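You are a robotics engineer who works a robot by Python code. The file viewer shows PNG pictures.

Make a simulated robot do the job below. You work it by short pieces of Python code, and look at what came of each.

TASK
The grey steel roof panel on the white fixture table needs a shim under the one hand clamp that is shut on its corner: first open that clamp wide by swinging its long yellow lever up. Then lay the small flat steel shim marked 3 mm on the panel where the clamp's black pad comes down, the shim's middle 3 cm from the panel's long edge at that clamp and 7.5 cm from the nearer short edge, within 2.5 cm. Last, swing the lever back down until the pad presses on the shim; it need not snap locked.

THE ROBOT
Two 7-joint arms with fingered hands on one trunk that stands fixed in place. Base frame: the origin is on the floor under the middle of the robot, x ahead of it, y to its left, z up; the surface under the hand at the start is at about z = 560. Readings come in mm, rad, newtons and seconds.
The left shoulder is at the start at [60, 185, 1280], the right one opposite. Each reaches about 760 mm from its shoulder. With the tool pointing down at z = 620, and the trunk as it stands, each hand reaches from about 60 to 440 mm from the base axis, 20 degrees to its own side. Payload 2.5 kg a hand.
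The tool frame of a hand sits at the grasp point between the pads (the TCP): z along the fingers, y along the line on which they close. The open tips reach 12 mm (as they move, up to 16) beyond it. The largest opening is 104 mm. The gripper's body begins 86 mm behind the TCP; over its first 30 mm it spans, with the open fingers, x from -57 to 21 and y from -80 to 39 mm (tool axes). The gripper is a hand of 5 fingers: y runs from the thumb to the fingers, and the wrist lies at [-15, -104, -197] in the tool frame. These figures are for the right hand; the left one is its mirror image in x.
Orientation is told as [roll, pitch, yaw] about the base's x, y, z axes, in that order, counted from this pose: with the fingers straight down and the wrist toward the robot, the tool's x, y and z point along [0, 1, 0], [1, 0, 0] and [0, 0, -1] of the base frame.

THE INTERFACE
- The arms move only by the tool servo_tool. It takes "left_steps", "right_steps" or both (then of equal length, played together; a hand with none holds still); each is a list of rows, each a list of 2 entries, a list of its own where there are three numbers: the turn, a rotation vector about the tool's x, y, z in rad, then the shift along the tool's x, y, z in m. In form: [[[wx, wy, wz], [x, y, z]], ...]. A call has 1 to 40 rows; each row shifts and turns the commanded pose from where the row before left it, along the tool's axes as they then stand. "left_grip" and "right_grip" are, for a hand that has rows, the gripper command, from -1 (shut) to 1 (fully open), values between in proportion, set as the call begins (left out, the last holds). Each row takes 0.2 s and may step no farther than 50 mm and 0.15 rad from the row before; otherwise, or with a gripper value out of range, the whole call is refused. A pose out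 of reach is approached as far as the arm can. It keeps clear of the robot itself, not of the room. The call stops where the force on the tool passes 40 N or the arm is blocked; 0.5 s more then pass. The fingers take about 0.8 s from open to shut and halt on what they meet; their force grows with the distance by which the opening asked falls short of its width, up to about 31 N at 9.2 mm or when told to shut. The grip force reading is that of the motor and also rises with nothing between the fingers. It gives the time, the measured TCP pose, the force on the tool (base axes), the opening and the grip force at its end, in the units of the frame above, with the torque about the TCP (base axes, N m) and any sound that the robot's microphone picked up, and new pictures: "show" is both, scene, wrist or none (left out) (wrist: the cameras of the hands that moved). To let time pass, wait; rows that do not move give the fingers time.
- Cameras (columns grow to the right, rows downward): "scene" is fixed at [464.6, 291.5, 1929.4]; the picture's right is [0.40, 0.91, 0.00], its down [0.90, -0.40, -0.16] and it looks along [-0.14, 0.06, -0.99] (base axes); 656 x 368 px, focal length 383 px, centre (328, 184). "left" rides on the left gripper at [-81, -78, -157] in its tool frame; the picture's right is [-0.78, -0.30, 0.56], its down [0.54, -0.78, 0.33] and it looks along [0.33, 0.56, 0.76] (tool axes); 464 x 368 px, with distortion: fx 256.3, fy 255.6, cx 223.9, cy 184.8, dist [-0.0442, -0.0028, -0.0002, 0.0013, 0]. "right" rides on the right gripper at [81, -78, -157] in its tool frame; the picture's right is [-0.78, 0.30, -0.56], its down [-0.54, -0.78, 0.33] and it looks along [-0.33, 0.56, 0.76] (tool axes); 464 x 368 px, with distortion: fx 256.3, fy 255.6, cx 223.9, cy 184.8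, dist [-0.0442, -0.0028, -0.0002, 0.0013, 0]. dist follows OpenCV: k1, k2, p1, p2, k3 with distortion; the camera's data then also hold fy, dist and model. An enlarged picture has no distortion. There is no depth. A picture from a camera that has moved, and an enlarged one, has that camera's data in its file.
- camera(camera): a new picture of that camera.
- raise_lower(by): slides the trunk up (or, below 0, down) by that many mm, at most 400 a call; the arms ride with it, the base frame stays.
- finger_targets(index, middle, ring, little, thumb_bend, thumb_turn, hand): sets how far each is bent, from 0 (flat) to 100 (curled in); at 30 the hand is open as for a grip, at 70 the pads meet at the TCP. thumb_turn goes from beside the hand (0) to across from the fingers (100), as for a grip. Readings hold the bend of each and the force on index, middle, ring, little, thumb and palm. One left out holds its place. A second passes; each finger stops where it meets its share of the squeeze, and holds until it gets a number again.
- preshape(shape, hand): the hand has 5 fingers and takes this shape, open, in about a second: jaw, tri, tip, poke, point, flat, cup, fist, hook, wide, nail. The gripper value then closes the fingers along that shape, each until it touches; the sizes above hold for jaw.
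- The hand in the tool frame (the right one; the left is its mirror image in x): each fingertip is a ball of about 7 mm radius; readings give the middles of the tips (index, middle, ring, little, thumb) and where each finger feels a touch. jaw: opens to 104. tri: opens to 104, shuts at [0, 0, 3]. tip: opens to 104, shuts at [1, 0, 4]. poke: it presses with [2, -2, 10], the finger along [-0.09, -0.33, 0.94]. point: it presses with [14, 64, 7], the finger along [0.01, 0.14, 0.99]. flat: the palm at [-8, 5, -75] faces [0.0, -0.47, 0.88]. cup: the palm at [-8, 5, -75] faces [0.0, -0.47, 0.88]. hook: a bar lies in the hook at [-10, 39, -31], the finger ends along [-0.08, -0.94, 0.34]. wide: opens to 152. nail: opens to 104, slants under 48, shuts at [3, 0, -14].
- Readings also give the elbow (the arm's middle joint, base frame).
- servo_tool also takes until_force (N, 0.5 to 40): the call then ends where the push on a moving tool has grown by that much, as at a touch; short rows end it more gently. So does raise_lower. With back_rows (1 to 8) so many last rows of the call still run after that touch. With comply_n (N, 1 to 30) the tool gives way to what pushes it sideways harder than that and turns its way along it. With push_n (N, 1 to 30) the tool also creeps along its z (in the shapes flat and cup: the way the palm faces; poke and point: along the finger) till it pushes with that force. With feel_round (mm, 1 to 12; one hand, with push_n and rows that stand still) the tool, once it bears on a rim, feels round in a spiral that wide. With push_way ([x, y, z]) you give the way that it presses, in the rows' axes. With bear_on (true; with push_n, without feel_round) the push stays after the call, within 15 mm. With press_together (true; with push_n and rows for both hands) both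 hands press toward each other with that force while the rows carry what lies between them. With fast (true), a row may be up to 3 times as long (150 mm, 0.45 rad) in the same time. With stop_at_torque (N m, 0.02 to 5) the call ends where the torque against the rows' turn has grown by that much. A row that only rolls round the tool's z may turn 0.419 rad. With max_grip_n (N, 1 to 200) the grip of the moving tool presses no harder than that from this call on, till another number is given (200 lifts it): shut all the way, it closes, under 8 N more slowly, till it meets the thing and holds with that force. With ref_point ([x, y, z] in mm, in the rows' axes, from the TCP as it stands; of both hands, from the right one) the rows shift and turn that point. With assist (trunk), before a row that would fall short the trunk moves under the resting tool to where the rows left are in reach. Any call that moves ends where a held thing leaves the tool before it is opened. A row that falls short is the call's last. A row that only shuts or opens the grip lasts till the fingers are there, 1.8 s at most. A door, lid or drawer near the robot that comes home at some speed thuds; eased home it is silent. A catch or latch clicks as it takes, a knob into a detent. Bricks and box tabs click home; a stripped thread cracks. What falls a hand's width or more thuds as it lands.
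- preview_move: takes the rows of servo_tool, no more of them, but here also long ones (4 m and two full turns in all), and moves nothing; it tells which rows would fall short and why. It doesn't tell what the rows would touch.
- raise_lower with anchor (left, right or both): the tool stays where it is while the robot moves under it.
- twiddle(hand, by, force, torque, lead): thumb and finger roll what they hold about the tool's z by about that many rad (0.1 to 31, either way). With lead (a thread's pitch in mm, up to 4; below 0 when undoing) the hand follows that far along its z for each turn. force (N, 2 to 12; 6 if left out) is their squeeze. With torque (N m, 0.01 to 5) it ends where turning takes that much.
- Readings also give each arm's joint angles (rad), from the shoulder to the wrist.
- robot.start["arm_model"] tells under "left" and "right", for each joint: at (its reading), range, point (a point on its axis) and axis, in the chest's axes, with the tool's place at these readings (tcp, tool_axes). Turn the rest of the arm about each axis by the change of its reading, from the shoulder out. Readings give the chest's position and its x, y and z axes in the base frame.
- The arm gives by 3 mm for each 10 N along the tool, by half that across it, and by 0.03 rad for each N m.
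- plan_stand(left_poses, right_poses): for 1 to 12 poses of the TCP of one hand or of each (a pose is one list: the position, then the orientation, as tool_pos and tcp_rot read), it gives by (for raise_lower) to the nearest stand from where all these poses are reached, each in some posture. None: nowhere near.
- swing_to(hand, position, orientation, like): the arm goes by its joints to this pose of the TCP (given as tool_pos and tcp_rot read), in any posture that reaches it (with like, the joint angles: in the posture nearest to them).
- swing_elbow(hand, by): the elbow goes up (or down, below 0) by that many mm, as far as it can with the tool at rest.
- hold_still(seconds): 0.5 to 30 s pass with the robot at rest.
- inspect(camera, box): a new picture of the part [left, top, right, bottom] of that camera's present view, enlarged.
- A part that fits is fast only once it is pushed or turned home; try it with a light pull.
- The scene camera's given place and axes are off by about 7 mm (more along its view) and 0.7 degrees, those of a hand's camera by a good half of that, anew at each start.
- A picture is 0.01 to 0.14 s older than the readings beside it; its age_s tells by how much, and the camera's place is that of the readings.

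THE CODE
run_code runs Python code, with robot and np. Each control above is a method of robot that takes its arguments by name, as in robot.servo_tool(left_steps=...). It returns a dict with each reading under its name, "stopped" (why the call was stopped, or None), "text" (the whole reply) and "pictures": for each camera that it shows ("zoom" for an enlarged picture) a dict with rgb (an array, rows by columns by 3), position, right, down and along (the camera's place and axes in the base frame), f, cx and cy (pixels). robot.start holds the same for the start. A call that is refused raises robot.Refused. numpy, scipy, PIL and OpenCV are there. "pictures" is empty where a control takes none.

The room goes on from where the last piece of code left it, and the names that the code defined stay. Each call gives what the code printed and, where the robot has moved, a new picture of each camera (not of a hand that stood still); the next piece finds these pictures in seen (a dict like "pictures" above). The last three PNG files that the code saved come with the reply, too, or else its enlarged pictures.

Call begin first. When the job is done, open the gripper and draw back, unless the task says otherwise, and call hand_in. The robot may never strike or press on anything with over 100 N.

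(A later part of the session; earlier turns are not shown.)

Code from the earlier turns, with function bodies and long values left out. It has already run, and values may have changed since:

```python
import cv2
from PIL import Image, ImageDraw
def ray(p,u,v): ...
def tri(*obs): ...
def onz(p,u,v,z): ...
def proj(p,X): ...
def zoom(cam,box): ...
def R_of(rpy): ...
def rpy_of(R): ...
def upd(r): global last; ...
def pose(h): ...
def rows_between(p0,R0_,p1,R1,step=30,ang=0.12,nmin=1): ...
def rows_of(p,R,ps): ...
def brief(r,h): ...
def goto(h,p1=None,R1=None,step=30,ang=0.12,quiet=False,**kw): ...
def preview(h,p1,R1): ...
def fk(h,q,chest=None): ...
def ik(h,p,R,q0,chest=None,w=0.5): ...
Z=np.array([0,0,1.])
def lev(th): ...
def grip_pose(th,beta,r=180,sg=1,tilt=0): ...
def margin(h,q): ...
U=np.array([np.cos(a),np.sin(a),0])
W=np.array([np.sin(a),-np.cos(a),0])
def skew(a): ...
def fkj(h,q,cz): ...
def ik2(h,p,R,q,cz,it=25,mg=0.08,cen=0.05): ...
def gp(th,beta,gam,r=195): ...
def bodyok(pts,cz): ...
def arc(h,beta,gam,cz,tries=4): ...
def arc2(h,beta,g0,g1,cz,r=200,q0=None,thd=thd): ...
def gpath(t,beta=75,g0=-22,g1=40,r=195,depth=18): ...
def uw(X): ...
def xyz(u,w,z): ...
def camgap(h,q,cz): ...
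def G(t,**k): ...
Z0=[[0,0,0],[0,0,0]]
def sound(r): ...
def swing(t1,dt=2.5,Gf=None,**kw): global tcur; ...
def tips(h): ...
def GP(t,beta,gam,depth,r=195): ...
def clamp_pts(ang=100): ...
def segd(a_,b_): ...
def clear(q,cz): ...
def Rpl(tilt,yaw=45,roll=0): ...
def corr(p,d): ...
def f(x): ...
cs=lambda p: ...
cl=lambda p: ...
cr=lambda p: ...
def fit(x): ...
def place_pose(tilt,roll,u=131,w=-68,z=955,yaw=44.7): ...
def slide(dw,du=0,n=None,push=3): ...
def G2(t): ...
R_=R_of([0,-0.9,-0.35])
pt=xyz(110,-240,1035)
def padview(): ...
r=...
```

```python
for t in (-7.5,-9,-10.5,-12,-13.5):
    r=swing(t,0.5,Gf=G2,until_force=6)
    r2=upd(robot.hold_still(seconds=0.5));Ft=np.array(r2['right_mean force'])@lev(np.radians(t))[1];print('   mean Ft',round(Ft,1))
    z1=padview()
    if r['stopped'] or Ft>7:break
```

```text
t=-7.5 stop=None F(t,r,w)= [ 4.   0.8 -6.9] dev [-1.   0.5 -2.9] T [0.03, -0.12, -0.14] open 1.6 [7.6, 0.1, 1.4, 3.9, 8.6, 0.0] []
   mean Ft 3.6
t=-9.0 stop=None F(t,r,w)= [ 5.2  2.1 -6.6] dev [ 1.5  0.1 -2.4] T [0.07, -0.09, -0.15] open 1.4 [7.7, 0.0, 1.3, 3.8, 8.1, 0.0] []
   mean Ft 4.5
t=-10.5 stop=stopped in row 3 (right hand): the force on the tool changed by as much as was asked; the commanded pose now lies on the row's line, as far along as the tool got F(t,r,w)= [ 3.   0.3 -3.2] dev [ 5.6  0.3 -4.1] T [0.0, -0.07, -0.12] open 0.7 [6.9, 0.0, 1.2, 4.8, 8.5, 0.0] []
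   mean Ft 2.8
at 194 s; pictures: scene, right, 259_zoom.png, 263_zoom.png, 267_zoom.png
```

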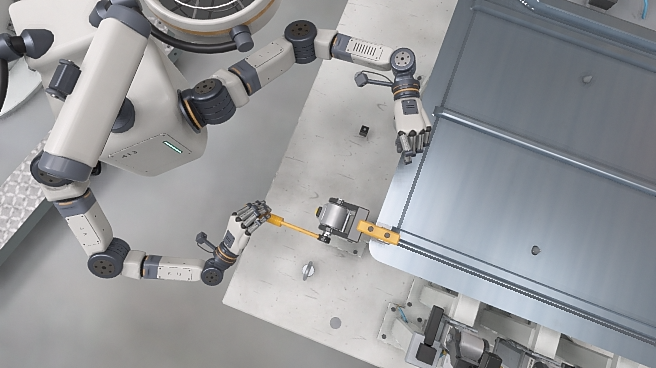

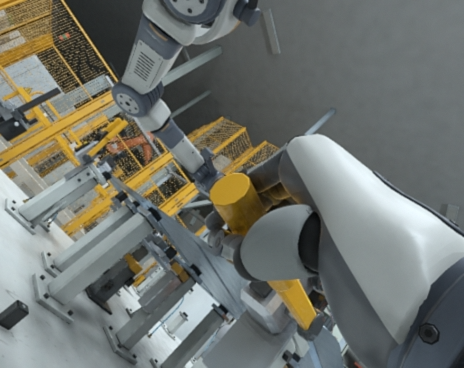

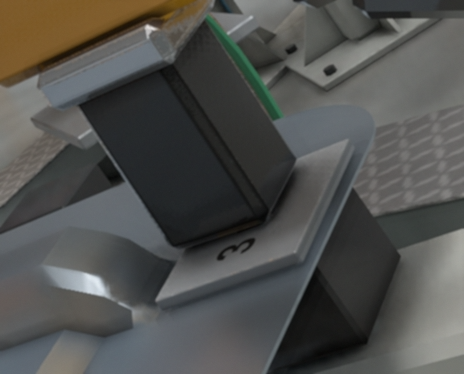

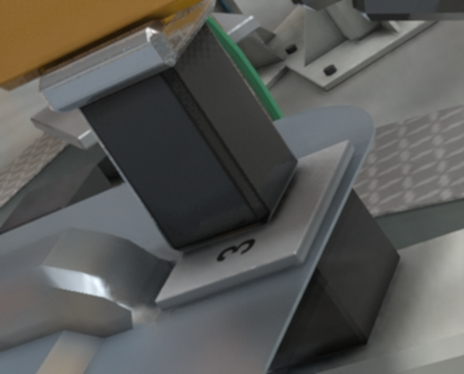

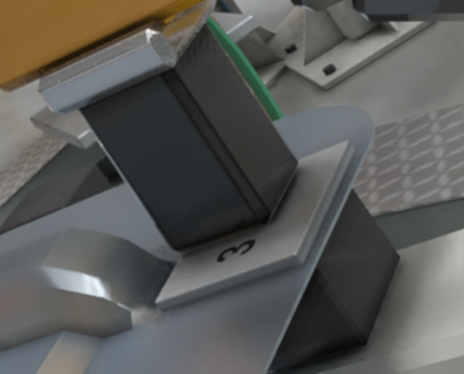

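```python
tcur=-9.0
for k in range(7):
    r=swing(tcur-0.4,0.4,Gf=G2)
    r2=upd(robot.hold_still(seconds=0.5));Ft=np.array(r2['right_mean force'])@lev(np.radians(tcur))[1];print('   mean Ft',round(Ft,1))
    if r['stopped'] or Ft>10.5:break
zA=padview()
sA=zoom('scene',[290,190,420,263])
```

```text
t=-9.4 stop=None F(t,r,w)= [ 5.7 -0.2 -2.5] dev [ 1.7  0.2 -4.2] T [-0.07, -0.09, -0.09] open 0.4 [8.1, 0.0, 1.2, 4.7, 7.8, 0.0] []
   mean Ft 5.1
t=-9.8 stop=None F(t,r,w)= [ 7.3 -0.4 -2.7] dev [ 2.8  0.2 -4.1] T [-0.13, -0.05, -0.11] open 0.4 [9.2, 0.1, 1.0, 4.6, 7.3, 0.1] []
   mean Ft 7.3
t=-10.2 stop=None F(t,r,w)= [ 9.8  0.6 -2. ] dev [ 2.8 -0.6 -3.4] T [-0.27, 0.03, -0.09] open 1.0 [11.1, 0.0, 0.9, 3.0, 5.9, 0.1] []
   mean Ft 9.5
t=-10.6 stop=None F(t,r,w)= [12.2 -1.9 -1.8] dev [ 3.9 -0.5 -3.6] T [-0.24, -0.04, -0.08] open 1.1 [11.5, 0.1, 0.7, 3.5, 4.6, 0.0] []
   mean Ft 11.5
at 199 s; pictures: scene, 278_zoom.png, 279_zoom.png
```

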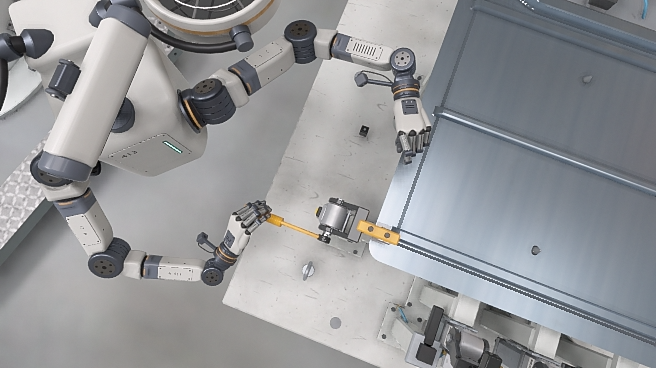

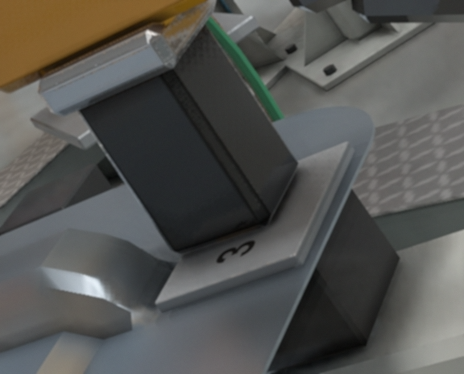

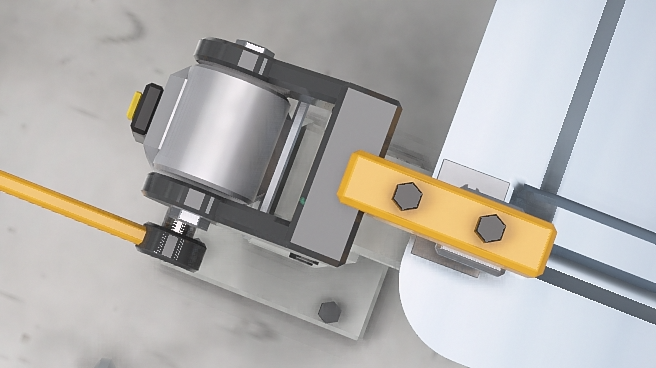

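```python
r=upd(robot.servo_tool(right_steps=[Z0]*6,right_grip=0.8));brief(r,'right');print(r['right_finger forces'],sound(r))
p,R=pose('right')
r=goto('right',p-R[:,2]*110,R,step=12,until_force=4);print(r['right_finger forces'],sound(r))
r=upd(robot.hold_still(seconds=3));print(sound(r))
zB=padview()
sB=zoom('scene',[290,190,420,263])
zR=zoom('right',[80,190,240,318])
```

```text
stopped None | pos [299.6, 178.9, 875.8] rot [-0.904, -1.084, 2.768] F [-0.7, -0.3, -0.3] T [0.01, 0.01, 0.02] open 93.4 gf 0.1
[0.0, 0.0, 0.1, 0.0, 0.0, 0.0] []
stopped None | pos [324.7, 76.0, 902.1] rot [-0.922, -1.079, 2.788] F [0.9, -0.4, 0.1] T [0.01, 0.0, 0.0] open 93.4 gf 0.1
[0.0, 0.0, 0.0, 0.1, 0.0, 0.0] []
[]
at 209 s; pictures: scene, right, 285_zoom.png, 286_zoom.png, 287_zoom.png
```

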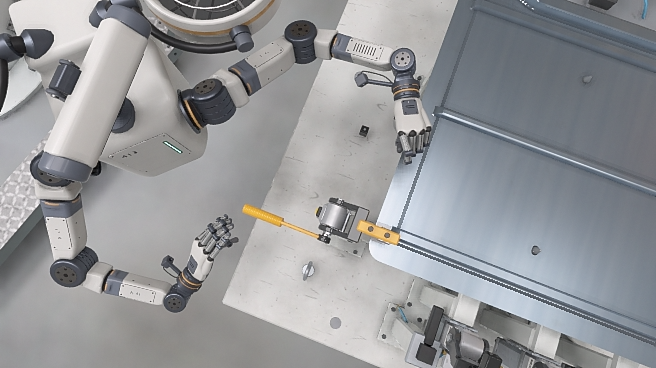

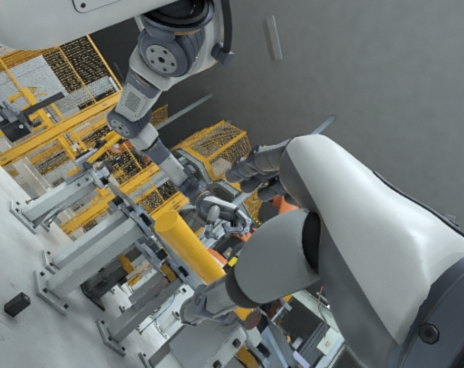

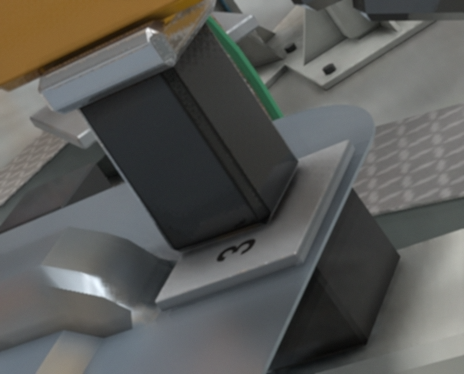

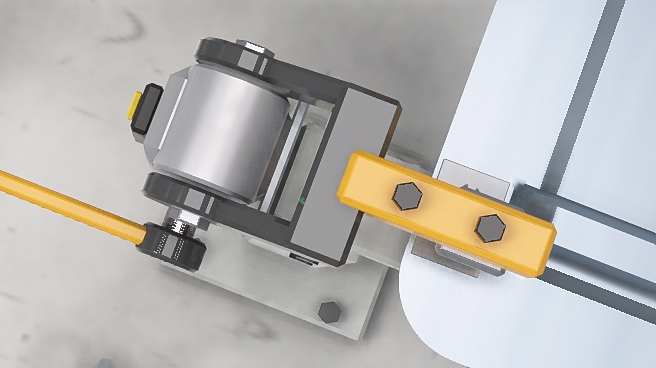

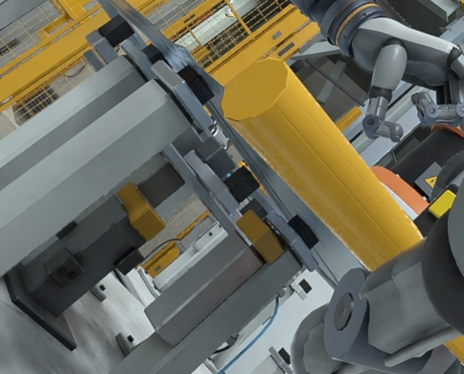

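```python
r=upd(robot.hold_still(seconds=15))
zC=padview();zR2=zoom('right',[80,190,240,318])
def shift(a,b,box):
    x0,y0,x1,y1=box;g=lambda p:cv2.cvtColor(np.ascontiguousarray(p['rgb'][y0:y1,x0:x1]),cv2.COLOR_RGB2GRAY).astype(np.float32)
    M=np.eye(2,3,dtype=np.float32);cv2.findTransformECC(g(a),g(b),M,cv2.MOTION_TRANSLATION);return M[:,2]
for n,(a_,b_) in dict(release=(zA,zB),wait=(zB,zC)).items():
    print(n,'pad px',shift(a_,b_,(30,20,200,130)),'shim px',shift(a_,b_,(200,225,340,300)))
print('handle px',shift(zR,zR2,(235,65,330,160)))
p,R=pose('right')
r=goto('right',p+W*90+Z*40,R,step=20,right_grip=1)
p,R=pose('left')
r=goto('left',p+Z*130-U*70-W*20,R,step=20,left_grip=1)
sC=zoom('scene',[230,170,430,282])
print(sound(r))
```

```text
release pad px [ 0.006 -2.016] shim px [ 0.493 -1.715]
wait pad px [-0.055  0.011] shim px [-0.035 -0.015]
handle px [0.016 0.025]
stopped None | pos [388.6, 11.5, 941.4] rot [-0.922, -1.081, 2.791] F [0.0, 0.4, -0.8] T [0.0, 0.0, -0.02] open 95.8 gf 0.0
stopped None | pos [288.2, 500.3, 1165.2] rot [0.006, -0.893, -0.353] F [-0.6, 0.1, 0.1] T [0.01, 0.01, 0.01] open 103.4 gf 0.0
[]
at 228 s; pictures: scene, right, left, 291_zoom.png, 292_zoom.png, 295_zoom.png
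```

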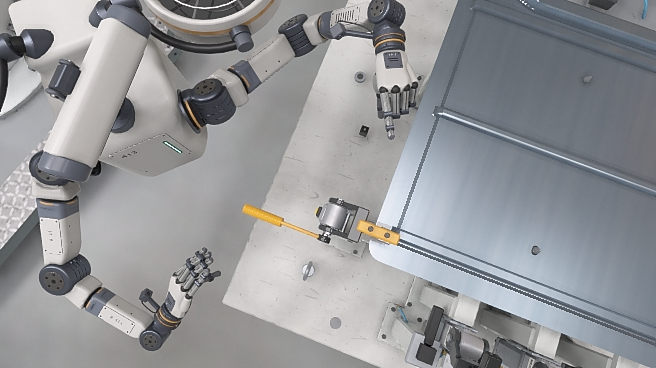

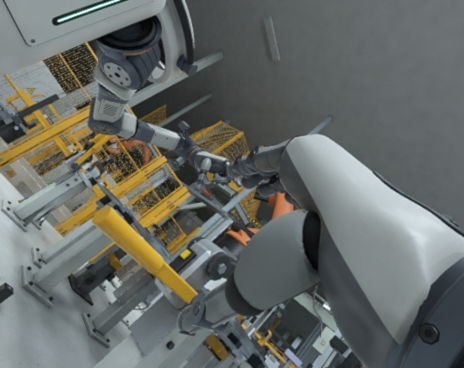

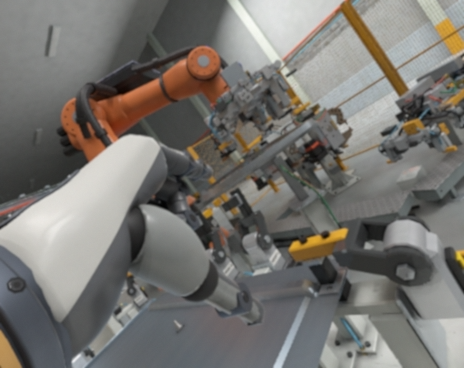

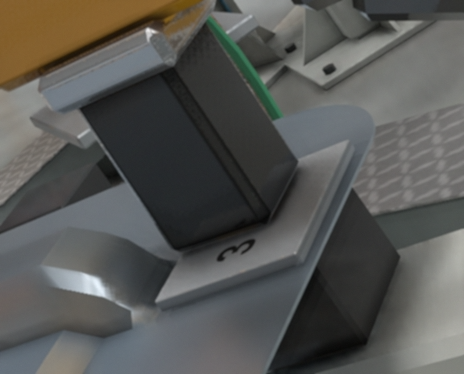

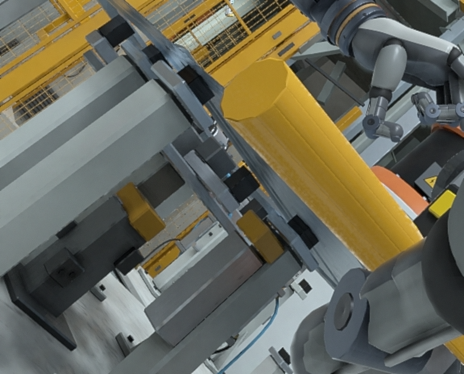

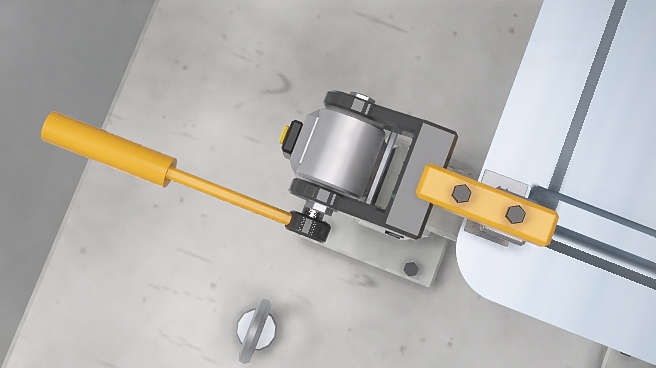

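```python
import glob,os
def ld(n): return dict(rgb=np.array(Image.open(glob.glob(f'/workdir/runs/start0/**/{n}_zoom.png',recursive=True)[0]).convert('RGB')))
ref=ld('259')
for n in ('254','263','267','278','285','291'):
    b=ld(n)
    print(n,'pad',shift(ref,b,(30,20,200,130)).round(2),'shim',shift(ref,b,(180,262,300,312)).round(2),'panel bead',shift(ref,b,(30,220,140,320)).round(2),'block',shift(ref,b,(345,215,430,370)).round(2),'far',shift(ref,b,(280,30,460,100)).round(2))
```

```text
254 pad [-1.83 -3.75] shim [ 0.07 -0.33] panel bead [ 0.03 -0.26] block [ 0.04 -0.53] far [-0.26 -0.31]
263 pad [0.8  2.95] shim [-0.3   0.99] panel bead [-0.15  0.69] block [-0.38  0.37] far [-0.    0.08]
267 pad [0.88 3.96] shim [-0.63  1.66] panel bead [-0.8   1.09] block [-0.38  0.77] far [-0.59 -0.54]
278 pad [0.7  5.23] shim [-1.35  2.71] panel bead [-0.91  1.9 ] block [-0.55  1.61] far [-0.14 -0.17]
285 pad [0.78 3.17] shim [-0.45  1.01] panel bead [-0.35  0.61] block [-0.23  0.26] far [-0.89 -0.9 ]
291 pad [0.75 3.17] shim [-0.55  1.01] panel bead [-0.4   0.62] block [-0.27  0.29] far [-0.92 -0.91]
at 228 s; pictures: none, as the robot has not moved
```

Request:
hand_in()

```text
Handed in.
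```

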